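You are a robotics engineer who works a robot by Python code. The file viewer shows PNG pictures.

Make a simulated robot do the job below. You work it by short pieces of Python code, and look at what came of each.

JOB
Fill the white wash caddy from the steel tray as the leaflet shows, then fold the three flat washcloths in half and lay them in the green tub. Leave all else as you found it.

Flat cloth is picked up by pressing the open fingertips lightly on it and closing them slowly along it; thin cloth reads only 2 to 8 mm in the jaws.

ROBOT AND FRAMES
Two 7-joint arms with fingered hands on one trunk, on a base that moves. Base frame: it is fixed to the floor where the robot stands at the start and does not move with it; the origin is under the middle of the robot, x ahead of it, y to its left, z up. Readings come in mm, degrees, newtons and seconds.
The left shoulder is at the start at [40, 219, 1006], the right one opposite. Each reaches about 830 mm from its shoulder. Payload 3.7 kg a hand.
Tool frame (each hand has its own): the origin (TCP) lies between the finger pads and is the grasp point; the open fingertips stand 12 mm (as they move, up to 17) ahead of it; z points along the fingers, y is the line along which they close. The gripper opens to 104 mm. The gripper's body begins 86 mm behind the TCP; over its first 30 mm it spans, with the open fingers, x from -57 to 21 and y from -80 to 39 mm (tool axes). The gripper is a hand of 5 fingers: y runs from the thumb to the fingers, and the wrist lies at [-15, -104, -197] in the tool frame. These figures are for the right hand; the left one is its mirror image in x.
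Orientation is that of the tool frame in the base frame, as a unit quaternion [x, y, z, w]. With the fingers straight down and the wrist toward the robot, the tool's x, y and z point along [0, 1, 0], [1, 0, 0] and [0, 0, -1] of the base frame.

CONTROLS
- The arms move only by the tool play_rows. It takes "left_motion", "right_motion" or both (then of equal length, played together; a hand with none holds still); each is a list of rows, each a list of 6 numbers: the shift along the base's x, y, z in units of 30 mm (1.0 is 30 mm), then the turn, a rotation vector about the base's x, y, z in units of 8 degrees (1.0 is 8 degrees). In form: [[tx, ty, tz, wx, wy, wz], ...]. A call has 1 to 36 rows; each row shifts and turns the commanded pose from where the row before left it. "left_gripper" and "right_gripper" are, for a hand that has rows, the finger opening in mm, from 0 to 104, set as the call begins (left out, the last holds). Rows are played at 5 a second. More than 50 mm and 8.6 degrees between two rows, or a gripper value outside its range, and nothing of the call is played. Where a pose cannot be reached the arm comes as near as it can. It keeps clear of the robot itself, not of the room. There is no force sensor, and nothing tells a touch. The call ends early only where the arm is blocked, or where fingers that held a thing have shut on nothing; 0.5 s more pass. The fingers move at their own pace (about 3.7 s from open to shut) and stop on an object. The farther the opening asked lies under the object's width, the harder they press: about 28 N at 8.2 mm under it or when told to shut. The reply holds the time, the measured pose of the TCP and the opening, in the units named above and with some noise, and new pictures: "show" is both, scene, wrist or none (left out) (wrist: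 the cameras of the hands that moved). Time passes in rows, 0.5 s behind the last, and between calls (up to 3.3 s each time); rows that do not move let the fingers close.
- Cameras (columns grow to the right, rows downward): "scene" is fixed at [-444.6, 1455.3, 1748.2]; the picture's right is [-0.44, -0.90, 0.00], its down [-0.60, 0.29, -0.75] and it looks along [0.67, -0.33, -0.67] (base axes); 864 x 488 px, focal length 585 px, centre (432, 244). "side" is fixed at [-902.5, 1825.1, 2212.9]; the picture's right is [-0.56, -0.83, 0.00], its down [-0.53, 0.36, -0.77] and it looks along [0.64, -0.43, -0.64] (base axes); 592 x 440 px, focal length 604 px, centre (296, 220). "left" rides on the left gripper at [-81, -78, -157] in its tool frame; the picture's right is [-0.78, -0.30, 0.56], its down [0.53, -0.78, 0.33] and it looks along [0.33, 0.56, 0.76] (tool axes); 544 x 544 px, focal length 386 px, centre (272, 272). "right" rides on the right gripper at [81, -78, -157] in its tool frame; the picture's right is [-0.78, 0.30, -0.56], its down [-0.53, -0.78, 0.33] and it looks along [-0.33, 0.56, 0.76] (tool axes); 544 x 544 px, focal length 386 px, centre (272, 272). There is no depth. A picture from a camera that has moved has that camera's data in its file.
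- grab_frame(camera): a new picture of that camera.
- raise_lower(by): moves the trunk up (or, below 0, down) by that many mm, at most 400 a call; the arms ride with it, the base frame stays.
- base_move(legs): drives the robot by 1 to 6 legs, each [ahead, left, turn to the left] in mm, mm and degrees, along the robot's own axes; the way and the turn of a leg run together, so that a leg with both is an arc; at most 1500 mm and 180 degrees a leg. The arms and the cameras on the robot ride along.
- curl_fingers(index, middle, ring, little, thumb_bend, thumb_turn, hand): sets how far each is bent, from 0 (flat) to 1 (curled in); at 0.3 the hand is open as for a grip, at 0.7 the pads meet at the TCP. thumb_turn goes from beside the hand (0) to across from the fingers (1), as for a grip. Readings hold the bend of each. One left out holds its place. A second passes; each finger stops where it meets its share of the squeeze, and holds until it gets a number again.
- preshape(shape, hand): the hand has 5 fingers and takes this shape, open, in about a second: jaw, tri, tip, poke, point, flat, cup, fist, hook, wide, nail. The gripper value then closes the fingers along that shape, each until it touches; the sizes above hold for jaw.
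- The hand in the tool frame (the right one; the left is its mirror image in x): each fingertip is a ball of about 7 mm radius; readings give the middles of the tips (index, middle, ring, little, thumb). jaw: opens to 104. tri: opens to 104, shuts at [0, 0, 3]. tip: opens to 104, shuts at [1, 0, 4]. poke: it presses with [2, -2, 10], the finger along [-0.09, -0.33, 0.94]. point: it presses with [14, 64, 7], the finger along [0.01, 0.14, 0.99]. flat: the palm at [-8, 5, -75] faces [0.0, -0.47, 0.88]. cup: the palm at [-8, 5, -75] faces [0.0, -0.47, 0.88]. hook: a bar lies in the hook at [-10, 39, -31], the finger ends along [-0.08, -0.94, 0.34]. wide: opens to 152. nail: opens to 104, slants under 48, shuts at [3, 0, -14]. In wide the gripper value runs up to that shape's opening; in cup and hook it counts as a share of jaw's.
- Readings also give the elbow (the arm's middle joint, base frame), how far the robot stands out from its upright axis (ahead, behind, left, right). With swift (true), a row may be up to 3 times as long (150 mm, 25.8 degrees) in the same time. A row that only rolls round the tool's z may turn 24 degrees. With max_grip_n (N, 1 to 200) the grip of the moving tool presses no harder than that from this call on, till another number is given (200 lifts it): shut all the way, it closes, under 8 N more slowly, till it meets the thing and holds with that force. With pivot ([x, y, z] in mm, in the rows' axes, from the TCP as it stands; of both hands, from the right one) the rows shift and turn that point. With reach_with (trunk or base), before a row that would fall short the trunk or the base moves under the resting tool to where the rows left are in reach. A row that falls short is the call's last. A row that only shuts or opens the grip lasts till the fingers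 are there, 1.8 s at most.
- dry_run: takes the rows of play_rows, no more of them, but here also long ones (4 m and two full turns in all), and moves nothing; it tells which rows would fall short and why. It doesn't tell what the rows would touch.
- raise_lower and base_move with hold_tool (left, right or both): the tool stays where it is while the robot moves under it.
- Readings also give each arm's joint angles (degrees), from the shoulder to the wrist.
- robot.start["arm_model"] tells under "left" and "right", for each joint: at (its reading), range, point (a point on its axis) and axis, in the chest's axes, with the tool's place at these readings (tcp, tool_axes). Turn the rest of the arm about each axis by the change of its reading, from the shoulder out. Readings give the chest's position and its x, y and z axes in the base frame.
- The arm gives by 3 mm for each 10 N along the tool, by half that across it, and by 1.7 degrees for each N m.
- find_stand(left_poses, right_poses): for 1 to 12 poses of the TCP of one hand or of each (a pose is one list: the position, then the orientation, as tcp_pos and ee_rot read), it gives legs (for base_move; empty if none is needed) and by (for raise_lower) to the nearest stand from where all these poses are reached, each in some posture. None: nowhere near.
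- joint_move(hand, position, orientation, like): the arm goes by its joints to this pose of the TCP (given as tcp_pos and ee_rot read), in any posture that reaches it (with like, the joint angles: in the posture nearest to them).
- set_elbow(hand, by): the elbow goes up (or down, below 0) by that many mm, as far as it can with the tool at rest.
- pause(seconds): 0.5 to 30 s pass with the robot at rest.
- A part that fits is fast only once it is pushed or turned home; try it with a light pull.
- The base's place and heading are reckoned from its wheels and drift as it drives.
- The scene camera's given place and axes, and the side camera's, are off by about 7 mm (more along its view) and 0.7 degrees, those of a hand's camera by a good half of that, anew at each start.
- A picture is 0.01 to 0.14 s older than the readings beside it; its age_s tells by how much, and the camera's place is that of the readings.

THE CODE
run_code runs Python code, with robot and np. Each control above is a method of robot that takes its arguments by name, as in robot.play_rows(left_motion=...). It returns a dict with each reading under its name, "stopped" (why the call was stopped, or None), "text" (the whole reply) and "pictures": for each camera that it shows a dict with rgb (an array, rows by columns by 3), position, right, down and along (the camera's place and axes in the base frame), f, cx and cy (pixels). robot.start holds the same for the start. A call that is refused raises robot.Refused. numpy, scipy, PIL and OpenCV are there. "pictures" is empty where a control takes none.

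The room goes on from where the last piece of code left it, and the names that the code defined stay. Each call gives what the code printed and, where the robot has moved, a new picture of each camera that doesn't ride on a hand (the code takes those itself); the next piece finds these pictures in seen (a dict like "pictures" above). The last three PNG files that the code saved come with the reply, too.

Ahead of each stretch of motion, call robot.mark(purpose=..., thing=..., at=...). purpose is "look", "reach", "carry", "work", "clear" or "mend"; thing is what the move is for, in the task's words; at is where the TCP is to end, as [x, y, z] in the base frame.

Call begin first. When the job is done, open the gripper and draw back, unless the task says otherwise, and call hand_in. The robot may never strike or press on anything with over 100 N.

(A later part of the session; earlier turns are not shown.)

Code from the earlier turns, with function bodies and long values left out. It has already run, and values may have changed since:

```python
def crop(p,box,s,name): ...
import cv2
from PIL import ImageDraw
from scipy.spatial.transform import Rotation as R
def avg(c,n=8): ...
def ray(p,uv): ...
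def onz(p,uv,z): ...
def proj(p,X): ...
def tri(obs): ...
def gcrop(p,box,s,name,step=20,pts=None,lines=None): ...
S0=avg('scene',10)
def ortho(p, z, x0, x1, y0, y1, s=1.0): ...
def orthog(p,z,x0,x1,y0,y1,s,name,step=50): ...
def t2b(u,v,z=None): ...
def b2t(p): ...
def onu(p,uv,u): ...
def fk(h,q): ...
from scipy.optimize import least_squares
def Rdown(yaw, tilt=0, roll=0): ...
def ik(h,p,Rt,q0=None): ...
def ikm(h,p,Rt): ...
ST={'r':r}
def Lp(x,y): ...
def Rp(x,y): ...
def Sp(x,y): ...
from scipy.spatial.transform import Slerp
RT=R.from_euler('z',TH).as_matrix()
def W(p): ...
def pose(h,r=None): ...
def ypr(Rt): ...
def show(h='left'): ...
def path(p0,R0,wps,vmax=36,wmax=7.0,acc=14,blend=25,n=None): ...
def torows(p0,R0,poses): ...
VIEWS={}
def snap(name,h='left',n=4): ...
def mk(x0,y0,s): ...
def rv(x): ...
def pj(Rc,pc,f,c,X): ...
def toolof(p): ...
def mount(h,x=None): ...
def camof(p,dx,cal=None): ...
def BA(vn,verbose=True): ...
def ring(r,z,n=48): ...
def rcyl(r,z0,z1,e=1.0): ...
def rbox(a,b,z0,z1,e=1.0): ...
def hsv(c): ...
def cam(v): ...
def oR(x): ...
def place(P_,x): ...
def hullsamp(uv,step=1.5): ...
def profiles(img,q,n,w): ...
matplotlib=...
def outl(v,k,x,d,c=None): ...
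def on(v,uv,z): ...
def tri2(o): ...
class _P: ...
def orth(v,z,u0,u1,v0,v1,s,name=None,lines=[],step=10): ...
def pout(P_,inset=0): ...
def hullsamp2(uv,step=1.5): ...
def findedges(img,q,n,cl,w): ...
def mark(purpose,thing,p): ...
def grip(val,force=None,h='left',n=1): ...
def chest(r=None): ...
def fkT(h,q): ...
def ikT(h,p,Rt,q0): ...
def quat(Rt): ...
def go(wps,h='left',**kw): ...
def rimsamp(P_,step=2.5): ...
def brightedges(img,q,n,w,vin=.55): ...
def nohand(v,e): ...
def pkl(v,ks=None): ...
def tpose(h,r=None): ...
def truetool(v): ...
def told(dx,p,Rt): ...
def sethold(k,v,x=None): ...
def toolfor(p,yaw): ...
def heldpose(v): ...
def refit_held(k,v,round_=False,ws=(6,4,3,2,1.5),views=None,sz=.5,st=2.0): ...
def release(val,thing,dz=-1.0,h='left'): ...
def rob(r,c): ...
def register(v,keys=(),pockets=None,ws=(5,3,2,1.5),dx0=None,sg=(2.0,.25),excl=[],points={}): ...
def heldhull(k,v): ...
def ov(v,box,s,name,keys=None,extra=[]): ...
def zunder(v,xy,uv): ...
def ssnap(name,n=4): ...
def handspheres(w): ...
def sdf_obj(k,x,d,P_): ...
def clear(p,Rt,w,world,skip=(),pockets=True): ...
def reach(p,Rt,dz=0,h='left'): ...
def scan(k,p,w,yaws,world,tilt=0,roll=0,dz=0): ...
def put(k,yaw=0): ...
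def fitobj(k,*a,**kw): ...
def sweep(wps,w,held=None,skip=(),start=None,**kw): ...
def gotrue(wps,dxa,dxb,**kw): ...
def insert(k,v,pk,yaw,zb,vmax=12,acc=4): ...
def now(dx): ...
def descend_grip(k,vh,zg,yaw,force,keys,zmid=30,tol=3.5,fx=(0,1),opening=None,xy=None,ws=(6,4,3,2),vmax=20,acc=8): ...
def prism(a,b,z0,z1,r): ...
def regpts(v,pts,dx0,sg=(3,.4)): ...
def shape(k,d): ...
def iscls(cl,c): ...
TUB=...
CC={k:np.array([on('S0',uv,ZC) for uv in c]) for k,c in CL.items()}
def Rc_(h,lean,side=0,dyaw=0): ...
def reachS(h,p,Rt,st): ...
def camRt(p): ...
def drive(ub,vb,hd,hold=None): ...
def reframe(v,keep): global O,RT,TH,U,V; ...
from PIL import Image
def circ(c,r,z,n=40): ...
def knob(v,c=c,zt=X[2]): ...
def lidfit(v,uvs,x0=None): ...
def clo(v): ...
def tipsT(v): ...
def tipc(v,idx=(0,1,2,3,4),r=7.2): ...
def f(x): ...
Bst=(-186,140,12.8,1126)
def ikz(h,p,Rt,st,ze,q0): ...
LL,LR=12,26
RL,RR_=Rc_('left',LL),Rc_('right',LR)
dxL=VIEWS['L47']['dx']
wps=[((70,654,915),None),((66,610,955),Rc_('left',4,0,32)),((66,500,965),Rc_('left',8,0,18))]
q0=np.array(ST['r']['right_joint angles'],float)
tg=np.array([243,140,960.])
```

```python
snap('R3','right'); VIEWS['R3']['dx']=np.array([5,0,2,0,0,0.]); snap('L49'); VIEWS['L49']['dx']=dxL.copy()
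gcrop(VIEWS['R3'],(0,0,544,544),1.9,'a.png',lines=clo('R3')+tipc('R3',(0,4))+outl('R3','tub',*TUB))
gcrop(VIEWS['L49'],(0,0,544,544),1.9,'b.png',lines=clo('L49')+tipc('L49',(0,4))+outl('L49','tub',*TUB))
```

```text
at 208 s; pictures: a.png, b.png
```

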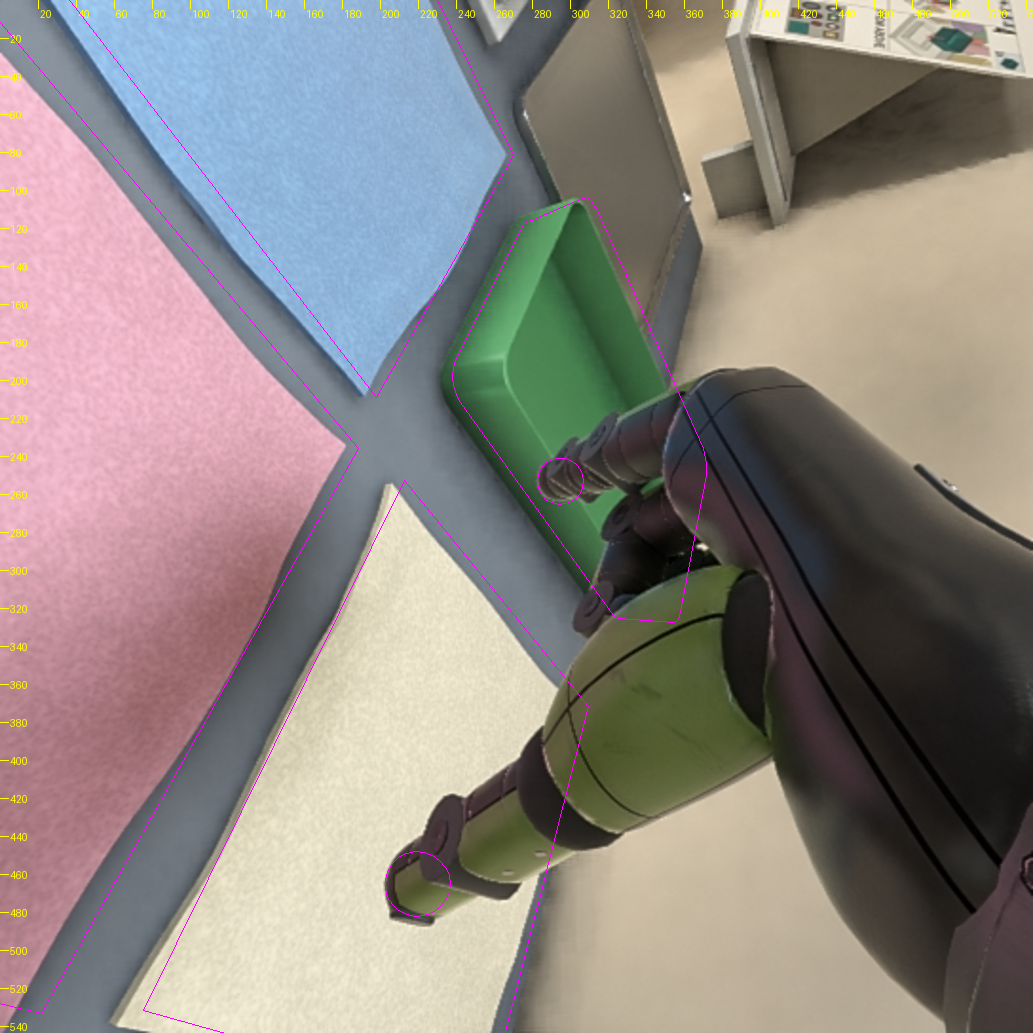

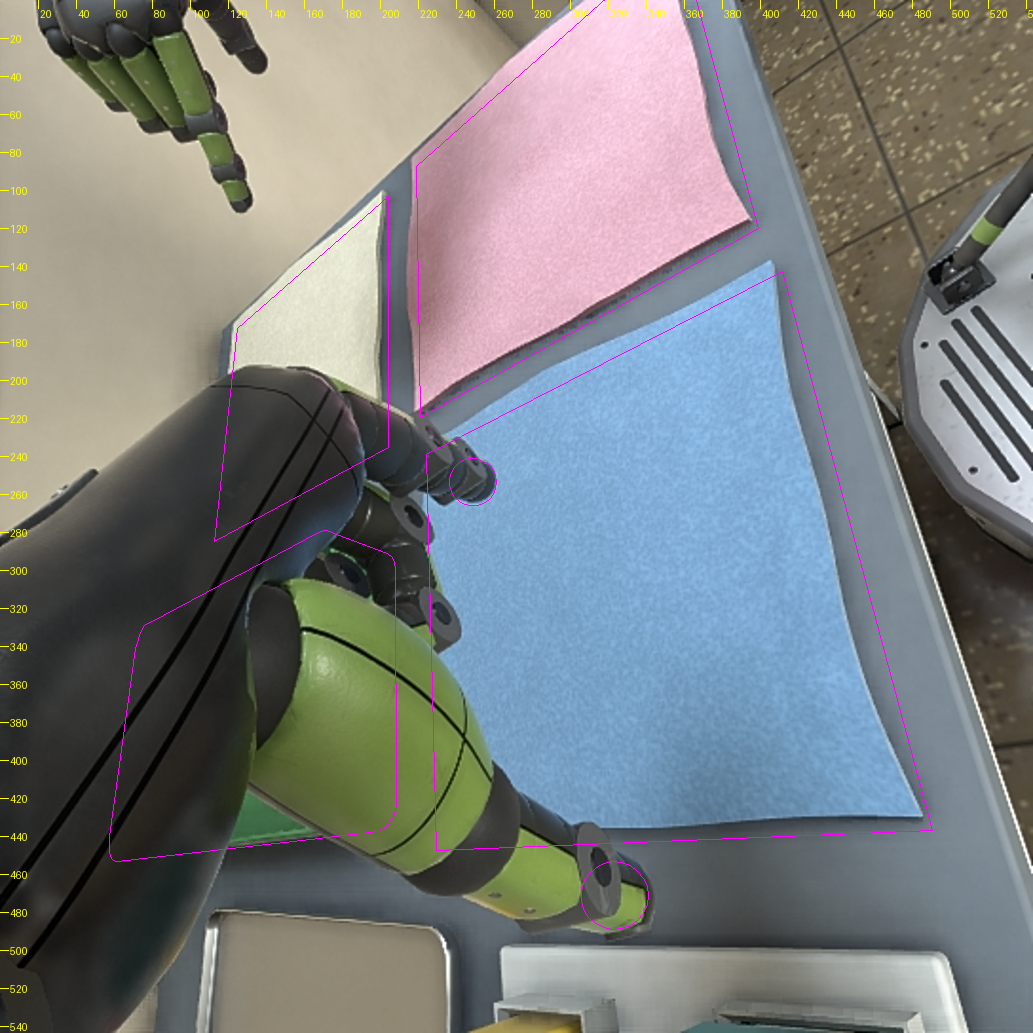

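```python
CP={f'{k}{i}':CC[k][i].copy() for k in CC for i in range(4)}
CO={'R2':{'cream3':(249.3,220.5),'cream2':(150.3,329.5),'blue0':(114.5,341.8),'pink3':(136.5,355),'pink0':(274,470)},
'R3':{'blue3':(267,80.5),'blue0':(192.5,207.5),'pink3':(182.5,233.5),'cream2':(206,254.5),'cream1':(61.5,537.5)},
'L49':{'pink2':(395.5,114.5),'blue1':(406.5,137.5),'blue2':(485.5,428.7),'pink3':(218.5,215.3),'pink0':(216.5,82),'cream1':(202,100)},
'L44':{'blue3':(210.7,215.3),'blue2':(466,235),'blue0':(279.5,23.5),'cream2':(261.5,19.5),'cream3':(146,57.5)}}
# contact sheet of the picked corners
def sheet(obs,name,hw=9,s=9):
    items=[(v,k,uv) for v in obs for k,uv in obs[v].items()]; n=len(items); w=2*hw*s; im=Image.new('RGB',(w*7,w*((n+6)//7)))
    for i,(v,k,uv) in enumerate(items):
        x0,y0=int(uv[0])-hw,int(uv[1])-hw; c=gcrop(VIEWS[v],(x0,y0,x0+2*hw,y0+2*hw),s,None,step=0,pts=[uv]); ImageDraw.Draw(c).text((2,2),v+' '+k,fill=(255,255,0)); im.paste(c,(i%7*w,i//7*w))
    im.save(name)
sheet(CO,'a.png')
```

```text
at 208 s; pictures: a.png
```

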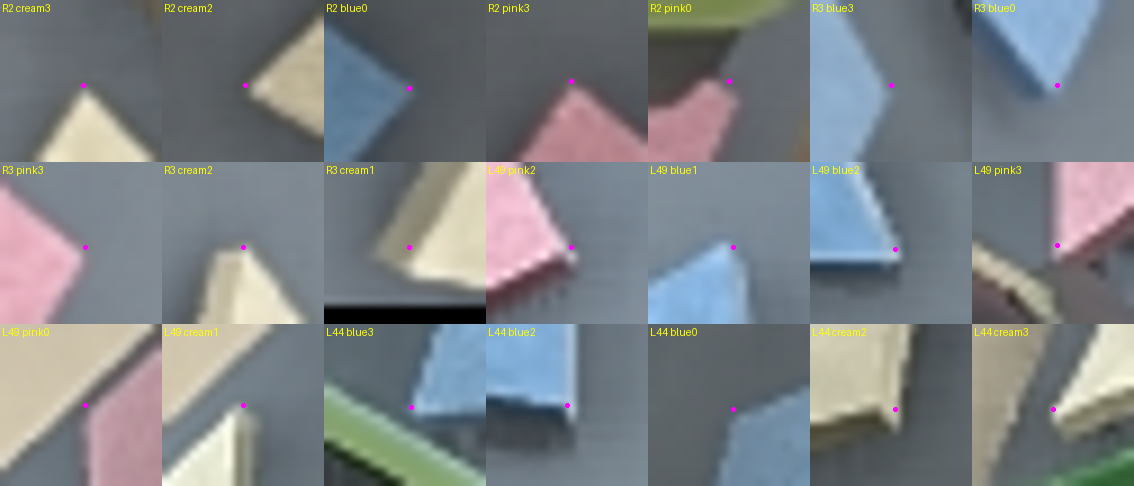

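```python
CO['R2'].pop('pink0'); CO['R3'].update(cream1=(61.5,540.5),pink3=(182.3,234.5),blue3=(266.7,81),blue0=(191.5,206.5)); CO['L49'].update(pink3=(218.5,216.5),blue2=(485,429.7),pink0=(216.5,83),cream1=(201.3,100.3),blue1=(406,137),pink2=(395,114.7)); CO['L44'].update(blue0=(279.6,24.5),cream2=(261,19.3),cream3=(146,58.2),blue3=(211,215.8))
ks=sorted({k for v in CO for k in CO[v]}); vs=list(CO)
d0={v:np.array(VIEWS[v]['dx'],float) for v in vs}; sgv={'R2':(5,.3),'R3':(5,.3),'L49':(4,.3),'L44':(.7,.12)}
def f(x):
    out=[]
    P_={k:np.r_[x[2*i:2*i+2],806.5] for i,k in enumerate(ks)}
    for k in ks: out.append((P_[k]-CP[k])[:2]/1.5)
    for j,v in enumerate(vs):
        d=x[2*len(ks)+6*j:][:6]; Rc,pc=camof(VIEWS[v],d)
        out+=[(d-d0[v])[:3]/sgv[v][0],(d-d0[v])[3:]/sgv[v][1]]+[(pj(Rc,pc,385.5,(272,272),P_[k])-uv)/.6 for k,uv in CO[v].items()]
    return np.concatenate(out)
s=least_squares(f,np.concatenate([CP[k][:2] for k in ks]+[d0[v] for v in vs])); print(np.abs(s.fun).max(),np.sqrt((s.fun**2).mean()))
for i,k in enumerate(ks): print(k,(s.x[2*i:2*i+2]-CP[k][:2]).round(1)); CP[k][:2]=s.x[2*i:2*i+2]
for j,v in enumerate(vs): VIEWS[v]['dx']=s.x[2*len(ks)+6*j:][:6]; print(v,VIEWS[v]['dx'].round(2))
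for k in CC: CC[k]=np.array([CP[f'{k}{i}'] for i in range(4)])
cl_=[np.vstack([c,c[:1]]) for c in CC.values()]
orth('L49',806.5,0,320,0,580,2,'a.png',lines=cl_,step=20)
orth('S10',806.5,0,610,0,580,1.7,'b.png',lines=cl_,step=20)
```

```text
1.8044389165153993 0.6111692309894234
blue0 [-1.  0.]
blue1 [ 1.3 -1. ]
blue2 [ 0.4 -1.5]
blue3 [-0.1 -0.7]
cream1 [ 0.3 -0.3]
cream2 [-0.5 -1.4]
cream3 [0.3 0.1]
pink0 [-0.9 -0.6]
pink2 [ 0.2 -0.2]
pink3 [-0.6  0.4]
R2 [ 5.62  0.5   3.76 -0.11 -0.1  -0.4 ]
R3 [11.95  5.08  1.63  0.12 -0.11  0.26]
L49 [ 3.87 -1.48 -1.26  0.43 -0.14 -0.59]
L44 [ 4.74 -2.77  2.26  0.36  0.07 -0.57]
at 208 s; pictures: a.png, b.png
```

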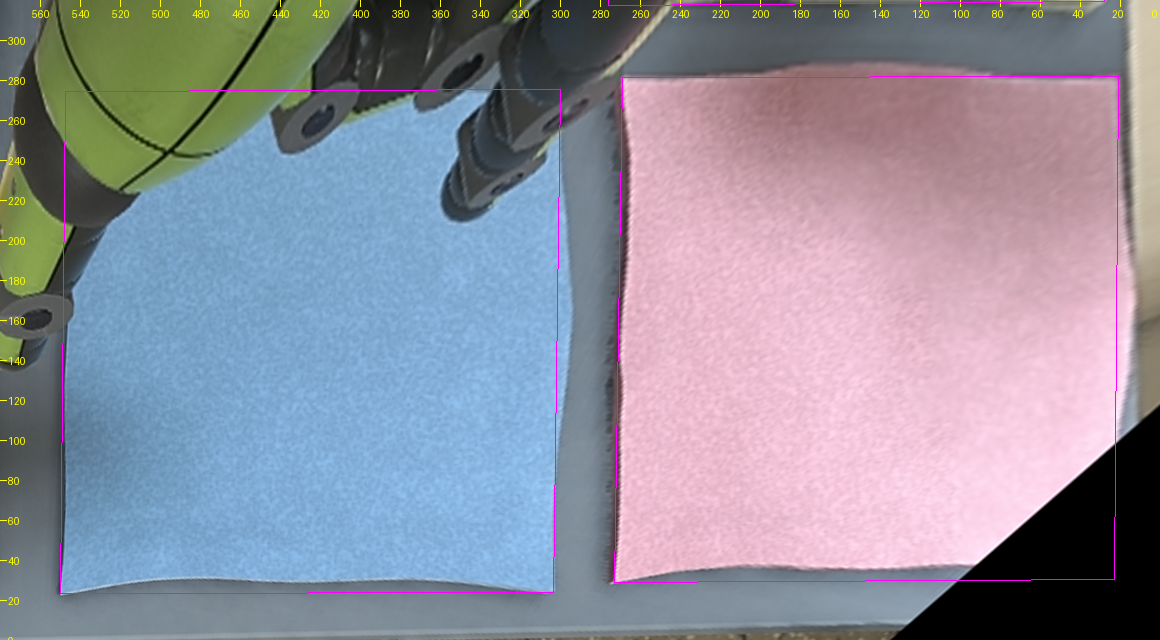

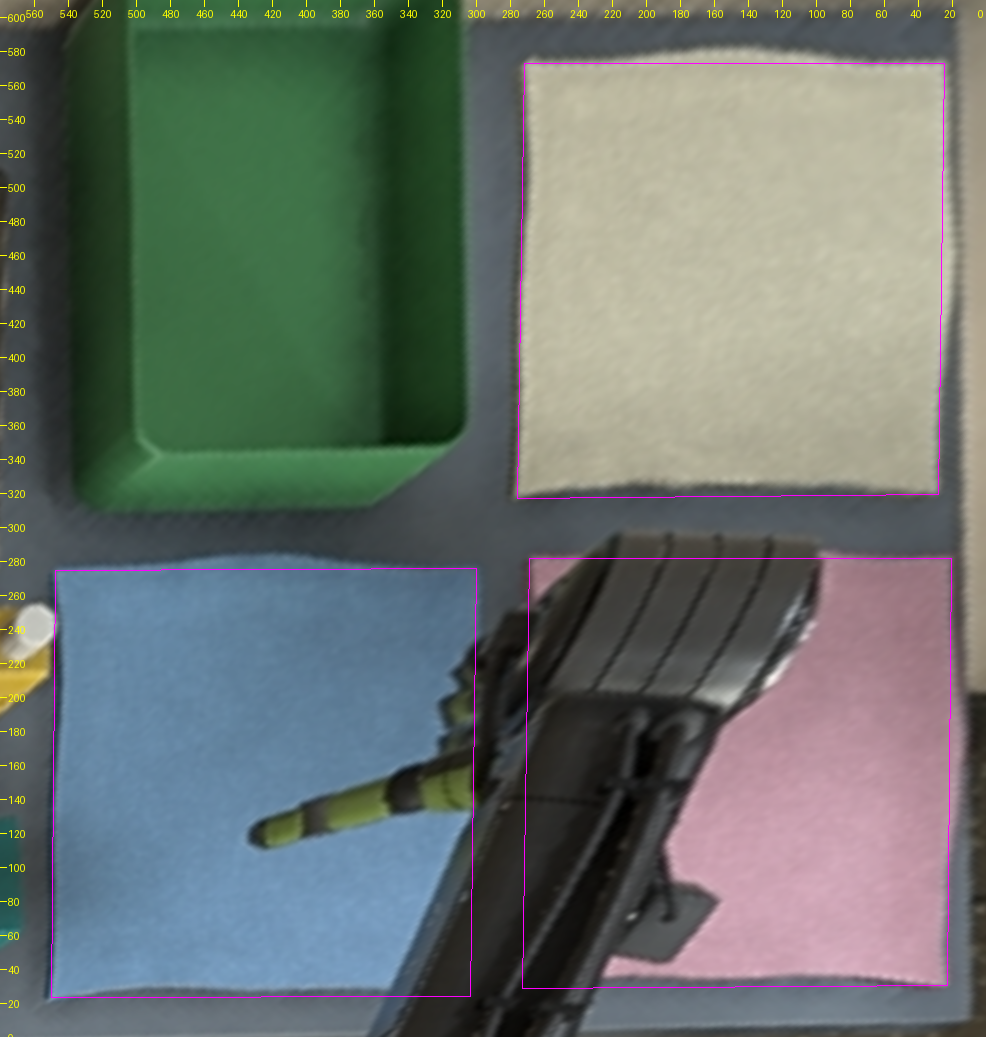

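```python
HS=('left','right')
def path2(starts,W2,vmax=36,wmax=7.0,acc=14,blend=25,n=None):
    Ps={};Rs={}
    for h in W2:
        Ps[h]=np.array([starts[h][0]]+[w[0] for w in W2[h]],float); Rs[h]=[starts[h][1]]
        for w in W2[h]: Rs[h].append(Rs[h][-1] if w[1] is None else w[1])
    m=len(next(iter(W2.values())))
    seg=[max([1e-6]+[max(np.linalg.norm(Ps[h][i+1]-Ps[h][i]),np.degrees(R.from_matrix(Rs[h][i+1]@Rs[h][i].T).magnitude())*vmax/wmax) for h in W2]) for i in range(m)]
    s=np.r_[0,np.cumsum(seg)];Lt=s[-1]
    if n is None:
        n=1
        while np.minimum(vmax,acc*np.minimum(np.arange(1,n+1),np.arange(n,0,-1))).sum()<Lt: n+=1
    st=np.minimum(vmax,acc*np.minimum(np.arange(1,n+1),np.arange(n,0,-1))).astype(float); xs=np.minimum(np.cumsum(st)/st.sum()*Lt,Lt)
    out={}
    for h in W2:
        sl=Slerp(s,R.from_matrix(Rs[h]))
        def pos(x):
            b=min(blend,x,Lt-x); xx=x+np.linspace(-b,b,15); return np.array([np.interp(xx,s,Ps[h][:,k]).mean() for k in range(3)])
        out[h]=[(pos(x),sl(x).as_matrix()) for x in xs]
    return out
def go2(wl,wr,grip=None,force=None,dry=False,tol=4,hold=0,**kw):
    W2={'left':wl,'right':wr}; st={h:tpose(h) for h in HS}; pp=path2(st,W2,**kw)
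    a={h+'_motion':torows(*st[h],pp[h])+[[0.]*6]*hold for h in HS}
    t=robot.dry_run(**a)['text']
    if dry: print(len(a['left_motion']),t.split('\n')[0] if t.startswith('every') else t); return
    if not t.startswith('every row is in reach'): raise RuntimeError(t)
    if grip is not None: a.update({h+'_gripper':grip for h in HS})
    if force: a['max_grip_n']=force
    r=robot.play_rows(**a); ST['r']=r; show('left'); show('right')
    e=max(np.linalg.norm(tpose(h)[0]-np.array(W2[h][-1][0])) for h in HS)
    if r['stopped'] or e>tol: print(r['text']); raise RuntimeError('off by %.1f'%e)
    return r
DX={'left':VIEWS['L49']['dx'].copy(),'right':VIEWS['R3']['dx'].copy()}
def T2(h,p,Rt=None): return told(DX[h],p,Rt)
print(pj(*cam('L49'),tipsT('R3')[[0,4]]).round(1),'seen about (126,105) (135,31.5)')
PIN={'pink':((77,146.3),(247,143.7)),'blue':((71,425.5),(241,422.5)),'cream':((366,150.5),(536,147.5))}
a,b=PIN['pink']
wl=[T2('left',(72,230,925),RL),T2('left',(*a,850),RL)]; wr=[T2('right',(249,144,900),RR_),T2('right',(b[0]-6,b[1],850),RR_)]
go2(wl,wr,dry=True)
go2(wl+[T2('left',(*a,815))],wr+[T2('right',(*b,815))],dry=True)
```

```text
[[125.6 105.5]
 [134.7  33.4]] seen about (126,105) (135,31.5)
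13 every row is in reach
14 every row is in reach
at 211 s; pictures: scene, side
```

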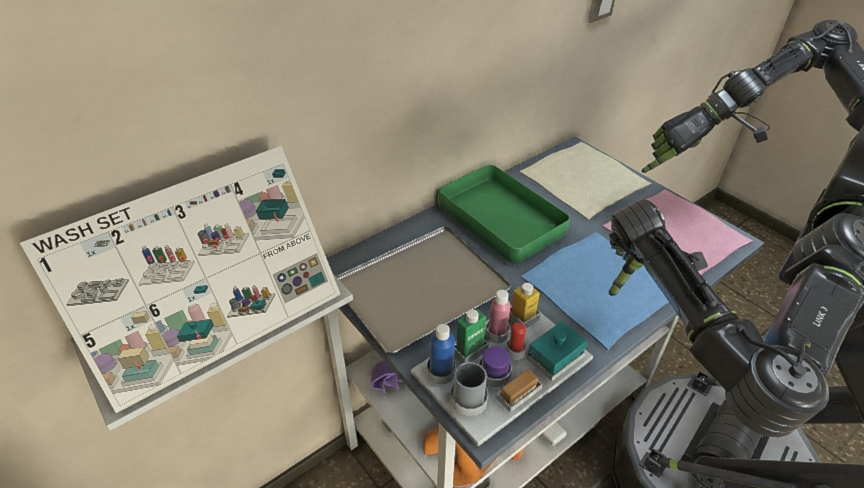

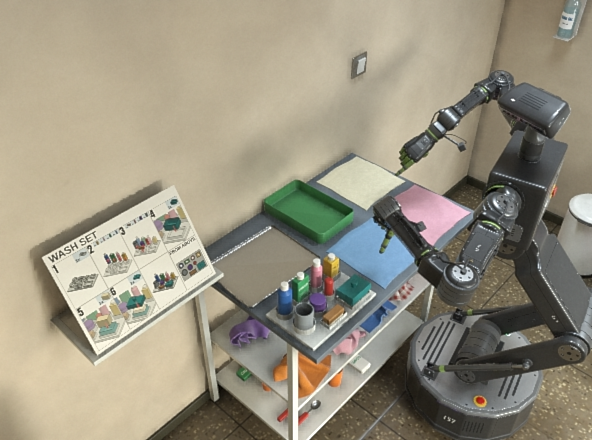

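```python
mark('reach','pink washcloth',(*a,816))
wl=[T2('left',(72,230,920),RL),T2('left',(*a,842),RL)]; wr=[T2('right',(249,144,895),RR_),T2('right',(b[0]-3,b[1],842),RR_)]
go2(wl,wr,grip=52,force=200)
def snap2(i):
    for h,v in(('left','L%s'%i),('right','R%s'%i)): snap(v,h); VIEWS[v]['dx']=DX[h].copy()
def clo(v,ks=None):
    out=[];c=cam(v)
    for k in (ks or CC):
        X=np.vstack([np.linspace(CC[k][i],CC[k][(i+1)%4],12) for i in range(4)]); m=((X-c[1])@c[0])[:,2]>30
        if m.sum()>1: out.append(pj(*c,X[m]))
    return out
snap2(50)
gcrop(VIEWS['R50'],(0,0,544,544),1.9,'a.png',lines=clo('R50')+tipc('R50',(0,4)))
gcrop(VIEWS['L50'],(0,0,544,544),1.9,'b.png',lines=clo('L50')+tipc('L50',(0,4)))
print(ST['r']['left_fingertips'],ST['r']['right_fingertips'])
```

```text
left tcp [ 73.8 147.6 842.9] ypr [-89.7  -0.1  11.8] open 50.6 q [  90.   23. -110.  134.   52.  -42.   19.] elb [  74.  533. 1119.] chest z 1126.1 stopped None
right tcp [231.8 139.5 840.7] ypr [ 89.8  -0.2 -26.2] open 50.8 q [  84.   51. -106.  130.   38.  -44.   14.] elb [ 159. -248. 1099.] chest z 1126.1 stopped None
[[-0.7, 33.1, 4.0], [8.5, -3.9, -47.0], [25.0, -6.9, -55.5], [36.2, -8.3, -62.3], [-0.2, -34.1, 2.3]] [[0.7, 32.4, 3.8], [-9.4, -4.6, -47.0], [-24.9, -7.0, -55.0], [-34.9, -8.0, -62.1], [0.0, -33.9, 2.7]]
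at 216 s; pictures: scene, side, a.png, b.png
```

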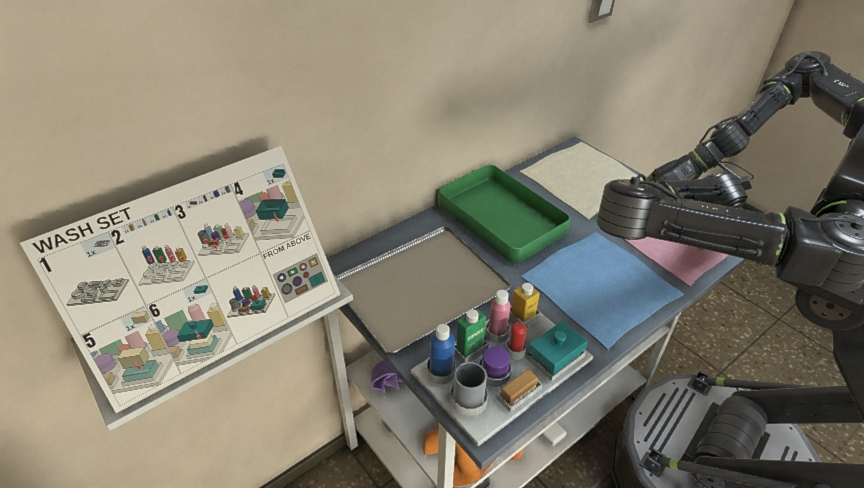

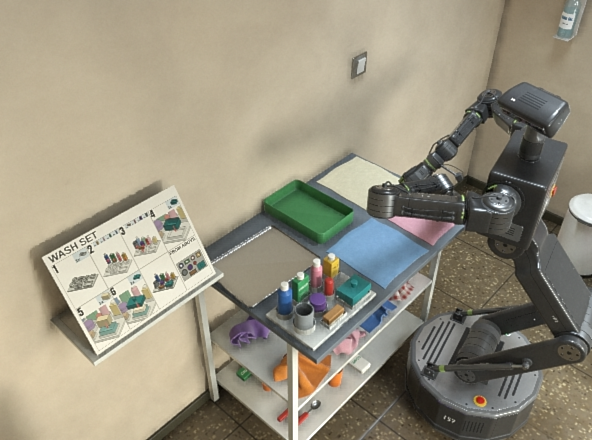

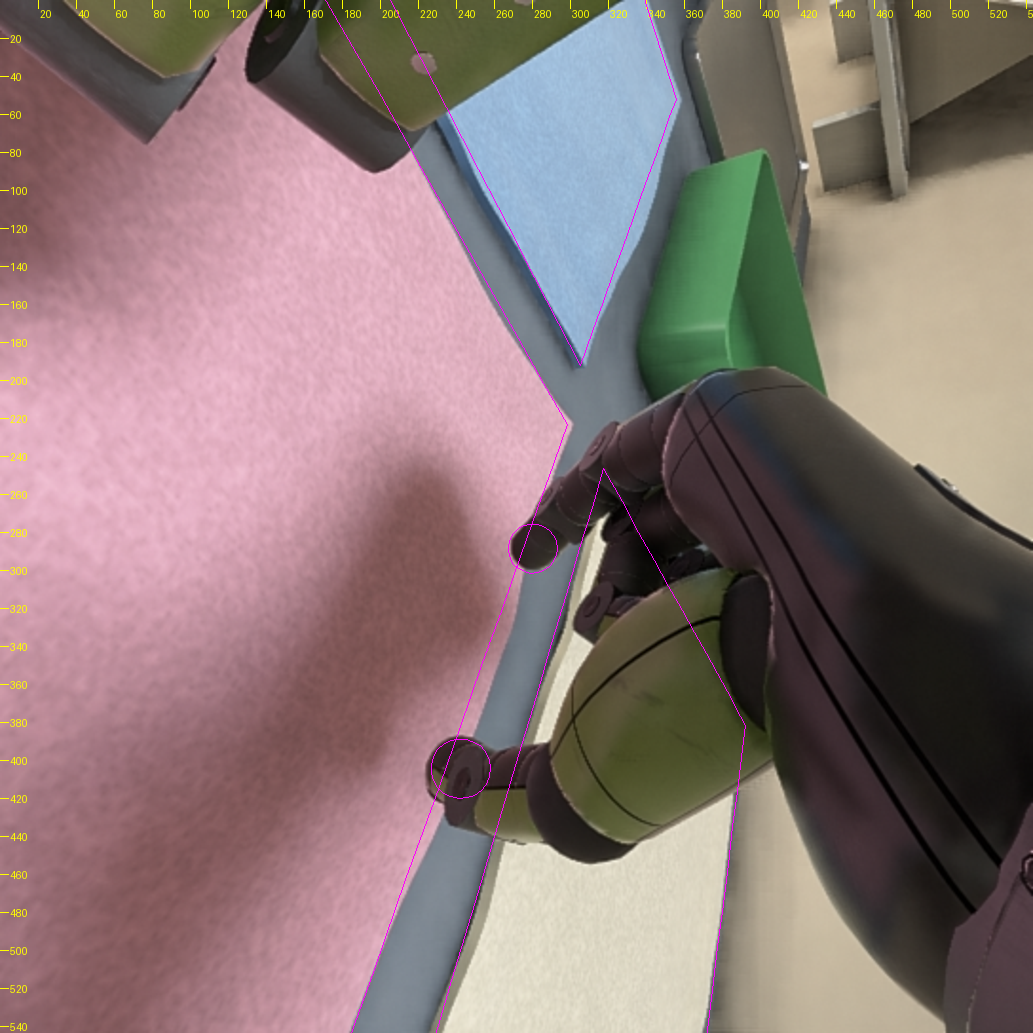

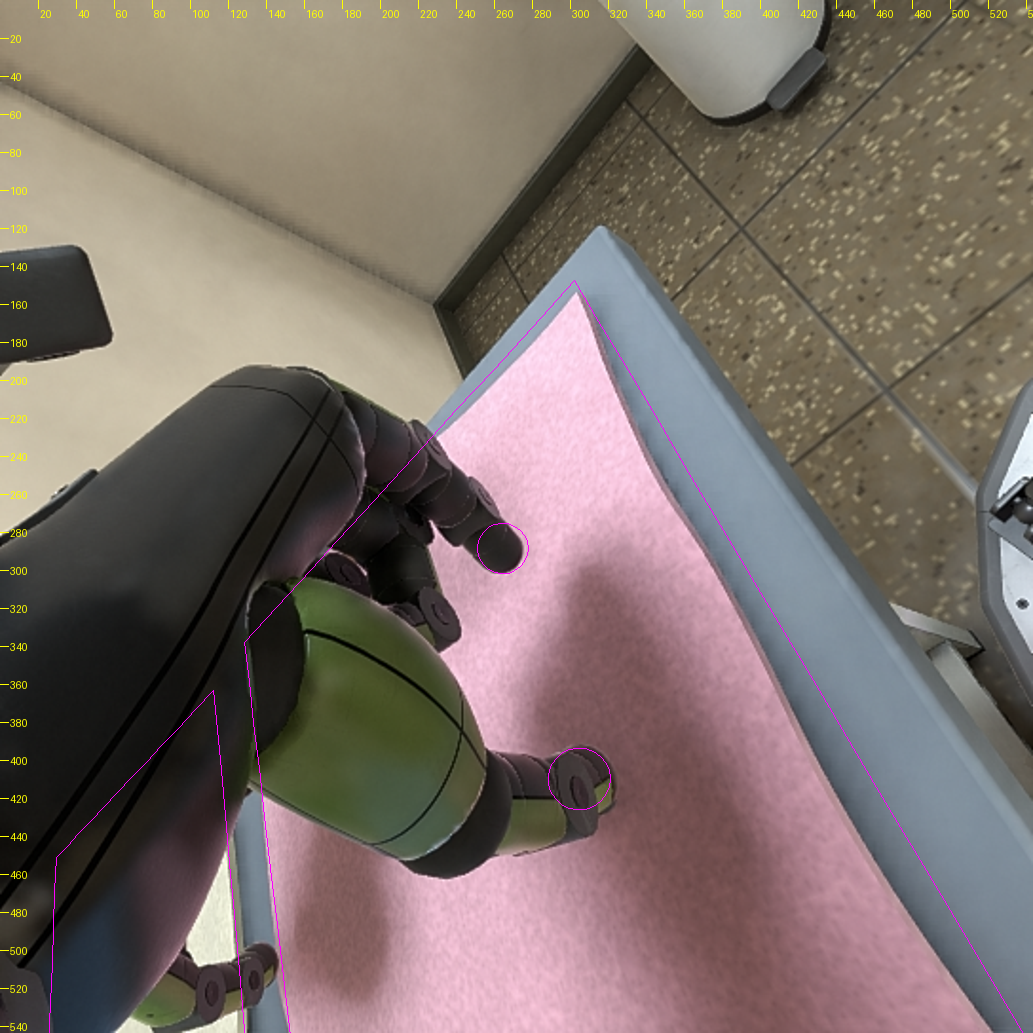

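```python
show('left'); show('right'); print(ST['r']['time_s'])
def cmask(img,k):
    x=cv2.GaussianBlur(img.astype(np.float32),(0,0),.7); r,g,b=x[...,0],x[...,1],x[...,2]; s=r+g+b+1
    if k=='pink': return (r-g)/s
    if k=='blue': return (b-r)/s
    return (r-b)/s
def trace(v,k,X,N,w=9):
    """edge points of cloth k near the 3D outline X with outward normals N (steps in mm on the plane)"""
    c=cam(v); img=VIEWS[v]['rgb'].astype(np.float32); t=np.arange(-w,w+.01,.25); out=[]; ok=[]
    for x,n in zip(X,N):
        Q=x+t[:,None]*n
        if ((Q-c[1])@c[0])[:,2].min()<40: out.append(x); ok.append(False); continue
        uv=(pj(*c,Q)-.5).astype(np.float32)
        if uv.min()<2 or uv[:,0].max()>img.shape[1]-3 or uv[:,1].max()>img.shape[0]-3: out.append(x); ok.append(False); continue
        pr=cv2.remap(img,uv[None,:,0],uv[None,:,1],cv2.INTER_LINEAR)[0]; ci=pr[:6].mean(0); co=pr[-6:].mean(0); d=ci-co
        sc=cmask(ci[None,None].repeat(3,0).repeat(3,1),k)[1,1]; good=sc>{'pink':.07,'blue':.11,'cream':.03}[k] and np.linalg.norm(d)>35 and ci.sum()>330 and co.sum()>170
        a=(pr-co)@d/max(d@d,1); i=np.where(a>.5)[0]
        out.append(Q[i.max()] if len(i) else x); ok.append(bool(good and len(i)))
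    return np.array(out),np.array(ok)
def outline0(k,m=24):
    X=[];N=[]; ctr=CC[k].mean(0)
    for i in range(4):
        a,b=CC[k][i],CC[k][(i+1)%4]; t=(b-a)/np.linalg.norm(b-a); n=np.array([t[1],-t[0],0]); n*=np.sign(n@((a+b)/2-ctr))
        for s_ in np.linspace(0,1,m+1)[1:-1]: X.append(a+(b-a)*s_); N.append(n)
    return np.array(X),np.array(N)
regpts('R50',[(CP['blue3'],(358.5,52)),(CP['blue0'],(307.7,190.5)),(CP['pink3'],(301.5,223))],DX['right'],sg=(2,.15))
import matplotlib; matplotlib.use('Agg'); import matplotlib.pyplot as plt
fig,ax=plt.subplots(3,1,figsize=(13,11))
for j,k in enumerate(CC):
    X,N=outline0(k)
    for v in ['S0','S10','L49','R3','R2','L44','L50','R50']:
        E,ok=trace(v,k,X,N,12); d=((E-X)*N).sum(1); ax[j].plot(np.where(ok,d,np.nan),'.-',label=v)
    ax[j].set_title(k); ax[j].grid(); ax[j].set_xticks([0,23,46,69,92])
ax[0].legend(ncol=8); plt.tight_layout(); plt.savefig('a.png',dpi=90)
```

```text
left tcp [ 73.5 147.7 843. ] ypr [-89.7  -0.1  11.9] open 50.6 q [  90.   23. -110.  134.   52.  -42.   19.] elb [  74.  533. 1119.] chest z 1126.1 stopped None
right tcp [232.  138.2 840.7] ypr [ 89.7  -0.2 -26.2] open 50.8 q [  84.   51. -106.  130.   38.  -44.   14.] elb [ 159. -248. 1099.] chest z 1126.1 stopped None
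216.0
regpts [11.69  3.81 -0.11  0.05 -0.11  0.35] [-0.3 -0.3  0.3  0.7 -0.2 -0.4]
Traceback (most recent call last):
  File "code117", line 27, in <module>
    import matplotlib; matplotlib.use('Agg'); import matplotlib.pyplot as plt
                       ^^^^^^^^^^^^^^
AttributeError: module 'matplotlib' has no attribute 'use'
at 216 s; pictures: none, as the robot has not moved
```

```python
cols={'S0':'gray','S10':'black','L49':'red','R3':'blue','R2':'cyan','L44':'orange','L50':'magenta','R50':'green'}
im=Image.new('RGB',(1150,960),'white'); d=ImageDraw.Draw(im); TR={}
for j,k in enumerate(CC):
    X,N=outline0(k); y0=160+320*j
    for g in range(-10,11,5): d.line([(20,y0-12*g),(1140,y0-12*g)],fill=(200,200,200)); d.text((2,y0-12*g-5),str(g),fill='black')
    for e in range(5): d.line([(24+12*23*e,y0-140),(24+12*23*e,y0+140)],fill=(150,150,150))
    d.text((40,y0-150),k,fill='black')
    for v,cl in cols.items():
        E,ok=trace(v,k,X,N,12); dd=((E-X)*N).sum(1); TR[k,v]=np.where(ok,dd,np.nan)
        for i in np.where(ok)[0]: d.ellipse([30+12*i-3,y0-12*dd[i]-3,30+12*i+3,y0-12*dd[i]+3],fill=cl)
for i,(v,cl) in enumerate(cols.items()): d.text((200+60*i,4),v,fill=cl)
im.save('a.png')
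```

```text
at 216 s; pictures: a.png
```

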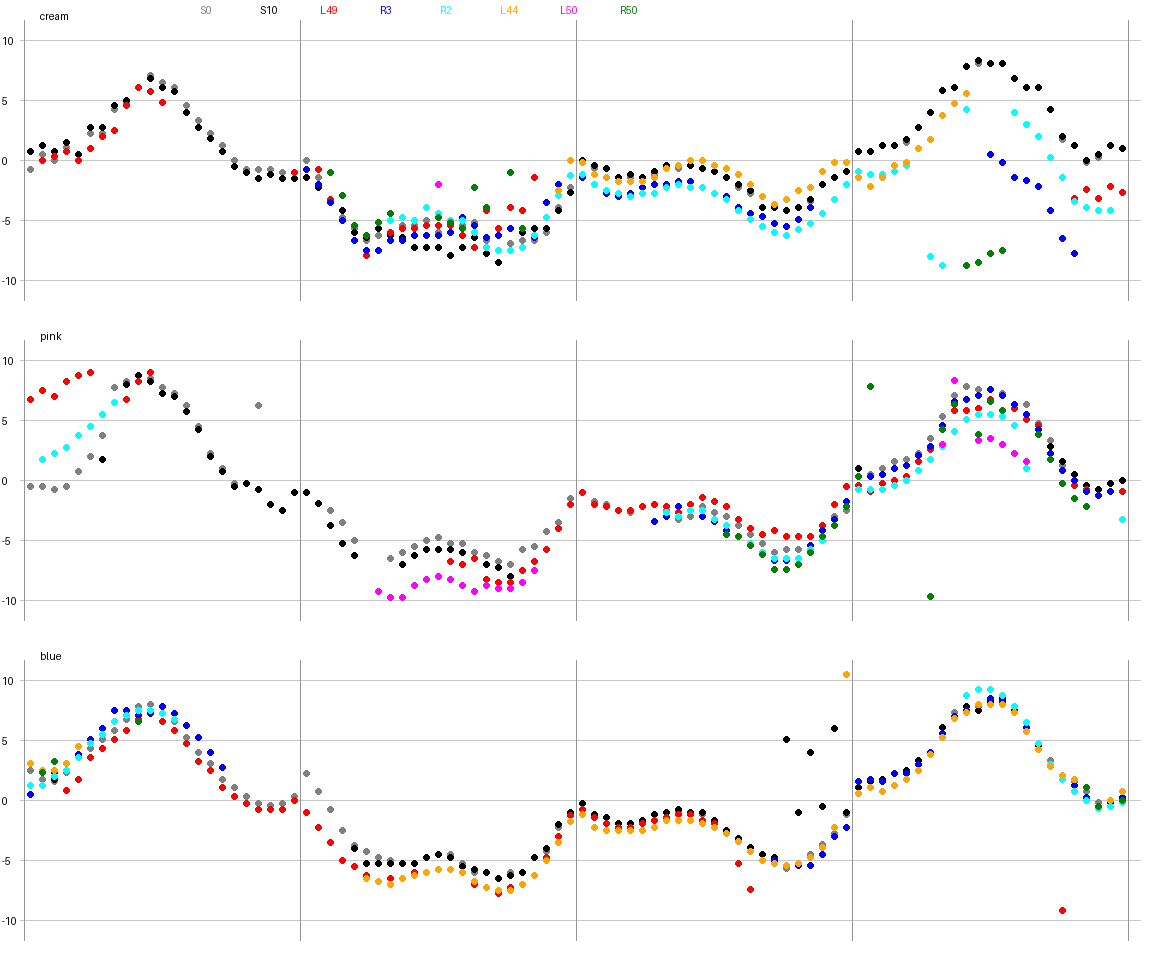

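```python
import warnings
with warnings.catch_warnings():
    warnings.simplefilter('ignore'); PROF=np.nanmedian([TR[k,v] for k in CC for v in ['S0','S10','L49','R3','R2','L44']],0)
from scipy.ndimage import gaussian_filter1d
PROF=np.concatenate([gaussian_filter1d(p,.7,mode='nearest') for p in PROF.reshape(4,-1)]); print(PROF.reshape(4,-1).mean(1))
def outline1(k):
    X,N=outline0(k); return X+PROF[:,None]*N,N
def clo(v,ks=None):
    out=[];c=cam(v)
    for k in (ks or CC):
        X,_=outline1(k); X=np.vstack([np.vstack([CC[k][i],X[23*i:23*i+23]]) for i in range(4)]+[CC[k][0]]); m=((X-c[1])@c[0])[:,2]>30
        if m.sum()>1: out.append(pj(*c,X[m]))
    return out
def regcloth(v,ks,pts=(),sg=(3,.25),ws=(8,5,4)):
    p=VIEWS[v]; dx0=np.array(p['dx'],float)
    for w in ws:
        XS=[];ES=[];NS=[];c=cam(v)
        for k in ks:
            X,N=outline1(k); E,ok=trace(v,k,X,N,w)
            q=pj(*c,X); t=pj(*c,X+np.cross(N,[0,0,1])*.5)-q; n=np.stack([t[:,1],-t[:,0]],-1); n/=np.linalg.norm(n,axis=1)[:,None]
            XS.append(X[ok]);ES.append(pj(*c,E[ok]));NS.append(n[ok])
        X=np.vstack(XS);E=np.vstack(ES);N=np.vstack(NS)
        def f(d):
            Rc,pc=camof(p,d); return np.concatenate([rob(((pj(Rc,pc,c[2],c[3],X)-E)*N).sum(1),1.2)*.5,(d-dx0)[:3]/sg[0],(d-dx0)[3:]/sg[1]]+[(pj(Rc,pc,c[2],c[3],P_)-uv)/.8 for P_,uv in pts])
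        s=least_squares(f,p['dx']); p['dx']=s.x
    print('regcloth',v,s.x.round(2),'n',len(X),'med',np.median(np.abs(s.fun[:len(X)]*2)).round(2),(s.fun[len(X)+6:]*.8).round(1)); DX[p['h']]=s.x.copy(); return s.x
regcloth('R50',['pink','blue','cream'],[(CP['blue3'],(358.5,52)),(CP['blue0'],(307.7,190.5)),(CP['pink3'],(301.5,223))],sg=(2,.2))
regcloth('L50',['pink'],[(CP['pink1']+[0,1,0],(303.5,153.5)),(tipsT('R50')[0],(137,506))])
print(tipsT('L50')[[0,4]].round(1),tipsT('R50')[[0,4]].round(1))
gcrop(VIEWS['L50'],(0,100,544,544),1.9,'b.png',lines=clo('L50',['pink'])+tipc('L50',(0,4)),pts=pj(*cam('L50'),tipsT('R50')[[0,4]]))
```

```text
[ 2.92380531 -5.20524388 -2.8198008   3.26102894]
regcloth R50 [12.14  4.29  0.51 -0.06  0.01  0.4 ] n 51 med 0.52 [-0.2 -0.2 -0.3  0.9 -0.8 -0.2]
regcloth L50 [ 0.47 -0.35  2.84  0.44 -0.23 -0.53] n 19 med 0.58 [-0.4  0.2 -0.5  0.1]
[[ 74.  114.3 841.4]
 [ 74.5 181.5 843.8]] [[245.1 174.9 837.3]
 [245.4 108.6 838.9]]
at 216 s; pictures: b.png
```

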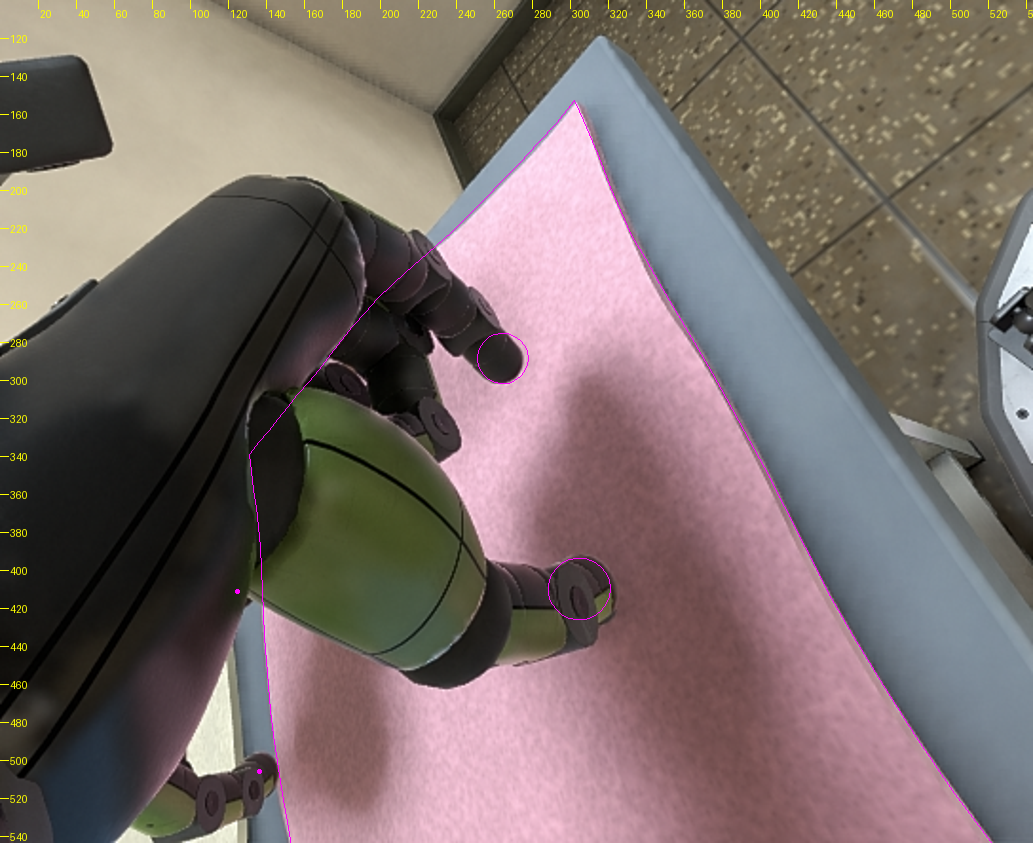

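```python
RLt=rv([-.6,0,0])@RL
PIN['pink']=((76,145),(245.5,142.7)); a,b=PIN['pink']
def down2(a,b,zl,zr,Rl,Rr,zm=826):
    wl=[T2('left',(*a,zm),Rl),T2('left',(*a,zl),Rl)]; wr=[T2('right',(*b,zm),Rr),T2('right',(*b,zr),Rr)]
    go2(wl,wr,vmax=10,acc=3.5,blend=2,tol=5); ST['cmd']={'left':wl[-1],'right':wr[-1]}
def defl(i):
    snap2(i)
    for h in HS:
        v=h[0].upper()+str(i); p,Rt=toolof(VIEWS[v]); print(h,'defl',(p-ST['cmd'][h][0]).round(2),R.from_matrix(Rt@ST['cmd'][h][1].T).as_rotvec(degrees=True).round(2),np.array(ST['r'][h+'_fingertips'])[[0,4]].tolist(),ST['r'][h+'_opening'])
down2(a,b,815.2,815,RLt,RR_); defl(51)
im=Image.new('RGB',(1200,900)); im.paste(gcrop(VIEWS['L51'],(200,200,400,500),3,None),(0,0)); im.paste(gcrop(VIEWS['R51'],(150,200,350,500),3,None),(600,0)); im.save('a.png')
```

```text
left tcp [ 75.6 144.8 812.5] ypr [-89.3   1.1  11.9] open 50.6 q [  84.   24. -112.  131.   45.  -41.   19.] elb [  70.  534. 1088.] chest z 1126.1 stopped None
right tcp [233.1 139.3 815.2] ypr [ 89.7  -0.2 -26.1] open 50.8 q [  80.   50. -107.  128.   33.  -42.   15.] elb [ 158. -245. 1082.] chest z 1126.1 stopped None
left defl [-0.29 -0.49  0.09] [-0.08 -0.17  0.24] [[-0.7, 33.1, 4.0], [-0.2, -34.1, 2.3]] 50.6
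right defl [ 0.17 -0.19  0.39] [-0.22 -0.08  0.07] [[0.7, 32.4, 3.8], [0.0, -33.9, 2.7]] 50.8
at 218 s; pictures: scene, side, a.png
```

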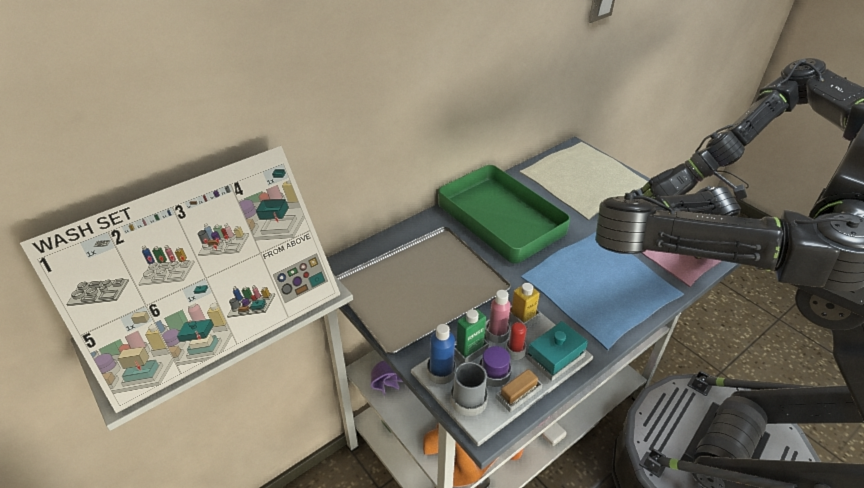

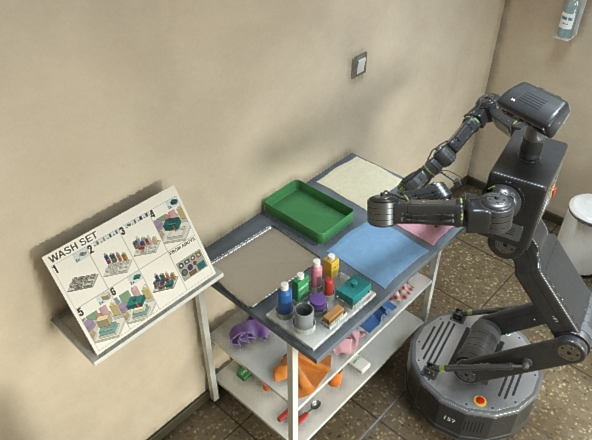

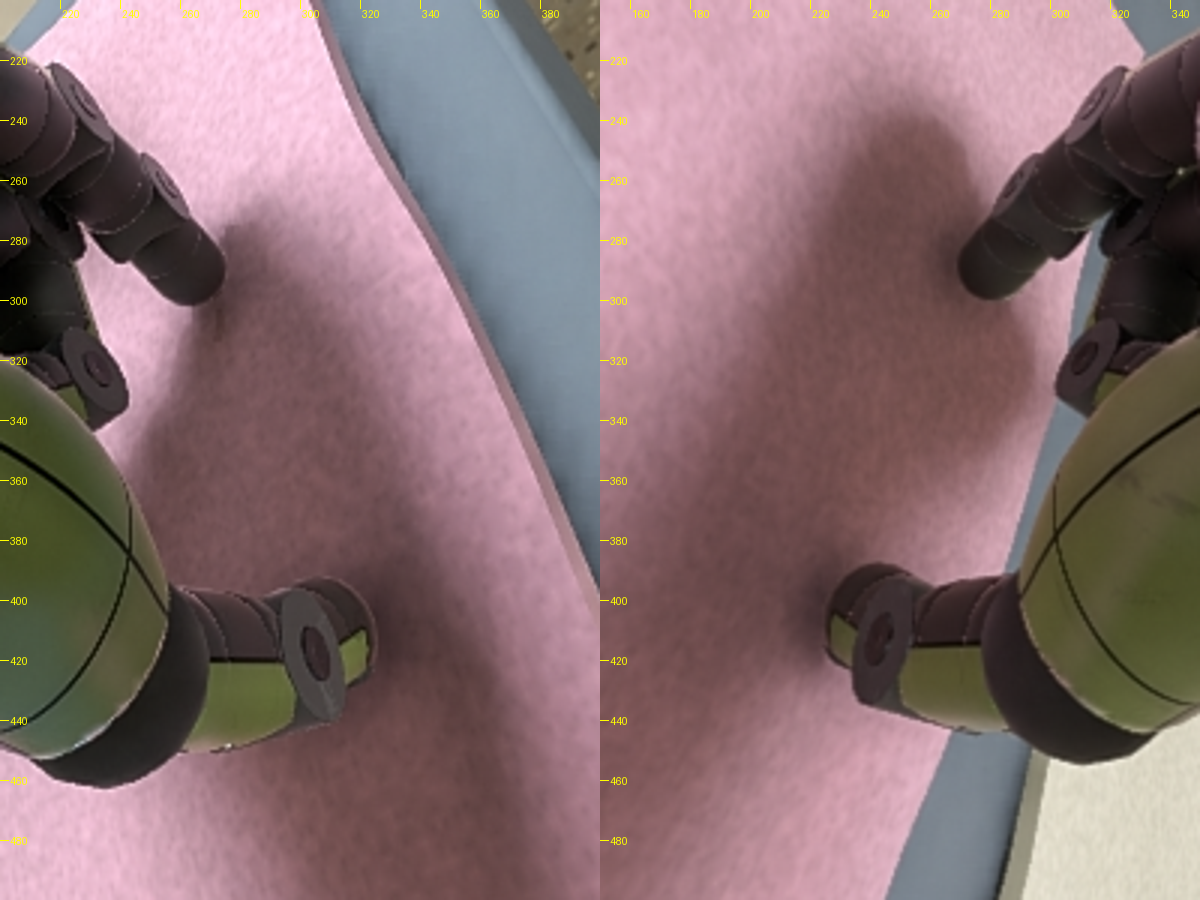

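```python
def nudge(dl,dr,grip=None,n=1):
    a={'left_motion':[list(map(float,RT@np.array(dl)/30/n))+[0,0,0]]*n,'right_motion':[list(map(float,RT@np.array(dr)/30/n))+[0,0,0]]*n}
    if grip is not None: a.update(left_gripper=grip,right_gripper=grip)
    r=robot.play_rows(**a); ST['r']=r
    ST['cmd']={h:(ST['cmd'][h][0]+d,ST['cmd'][h][1]) for h,d in zip(HS,(np.array(dl),np.array(dr)))}
    if r['stopped']: print(r['stopped'])
    return r
def pair(i,name='a.png',bl=(200,200,400,500),br=(150,200,350,500),s=3):
    A=gcrop(VIEWS['L%s'%i],bl,s,None);B=gcrop(VIEWS['R%s'%i],br,s,None); im=Image.new('RGB',(A.width+B.width,max(A.height,B.height))); im.paste(A,(0,0)); im.paste(B,(A.width,0)); im.save(name)
nudge([0,0,-3],[0,0,-2]); defl(52); pair(52)
```

```text
left defl [-0.46  0.06  1.1 ] [ 0.04 -0.2   0.24] [[-0.7, 33.1, 4.0], [0.0, -34.4, 2.0]] 51.9
right defl [0.06 0.14 0.95] [-0.17 -0.16  0.06] [[0.7, 32.4, 3.8], [0.0, -33.9, 2.7]] 51.0
at 218 s; pictures: scene, side, a.png
```

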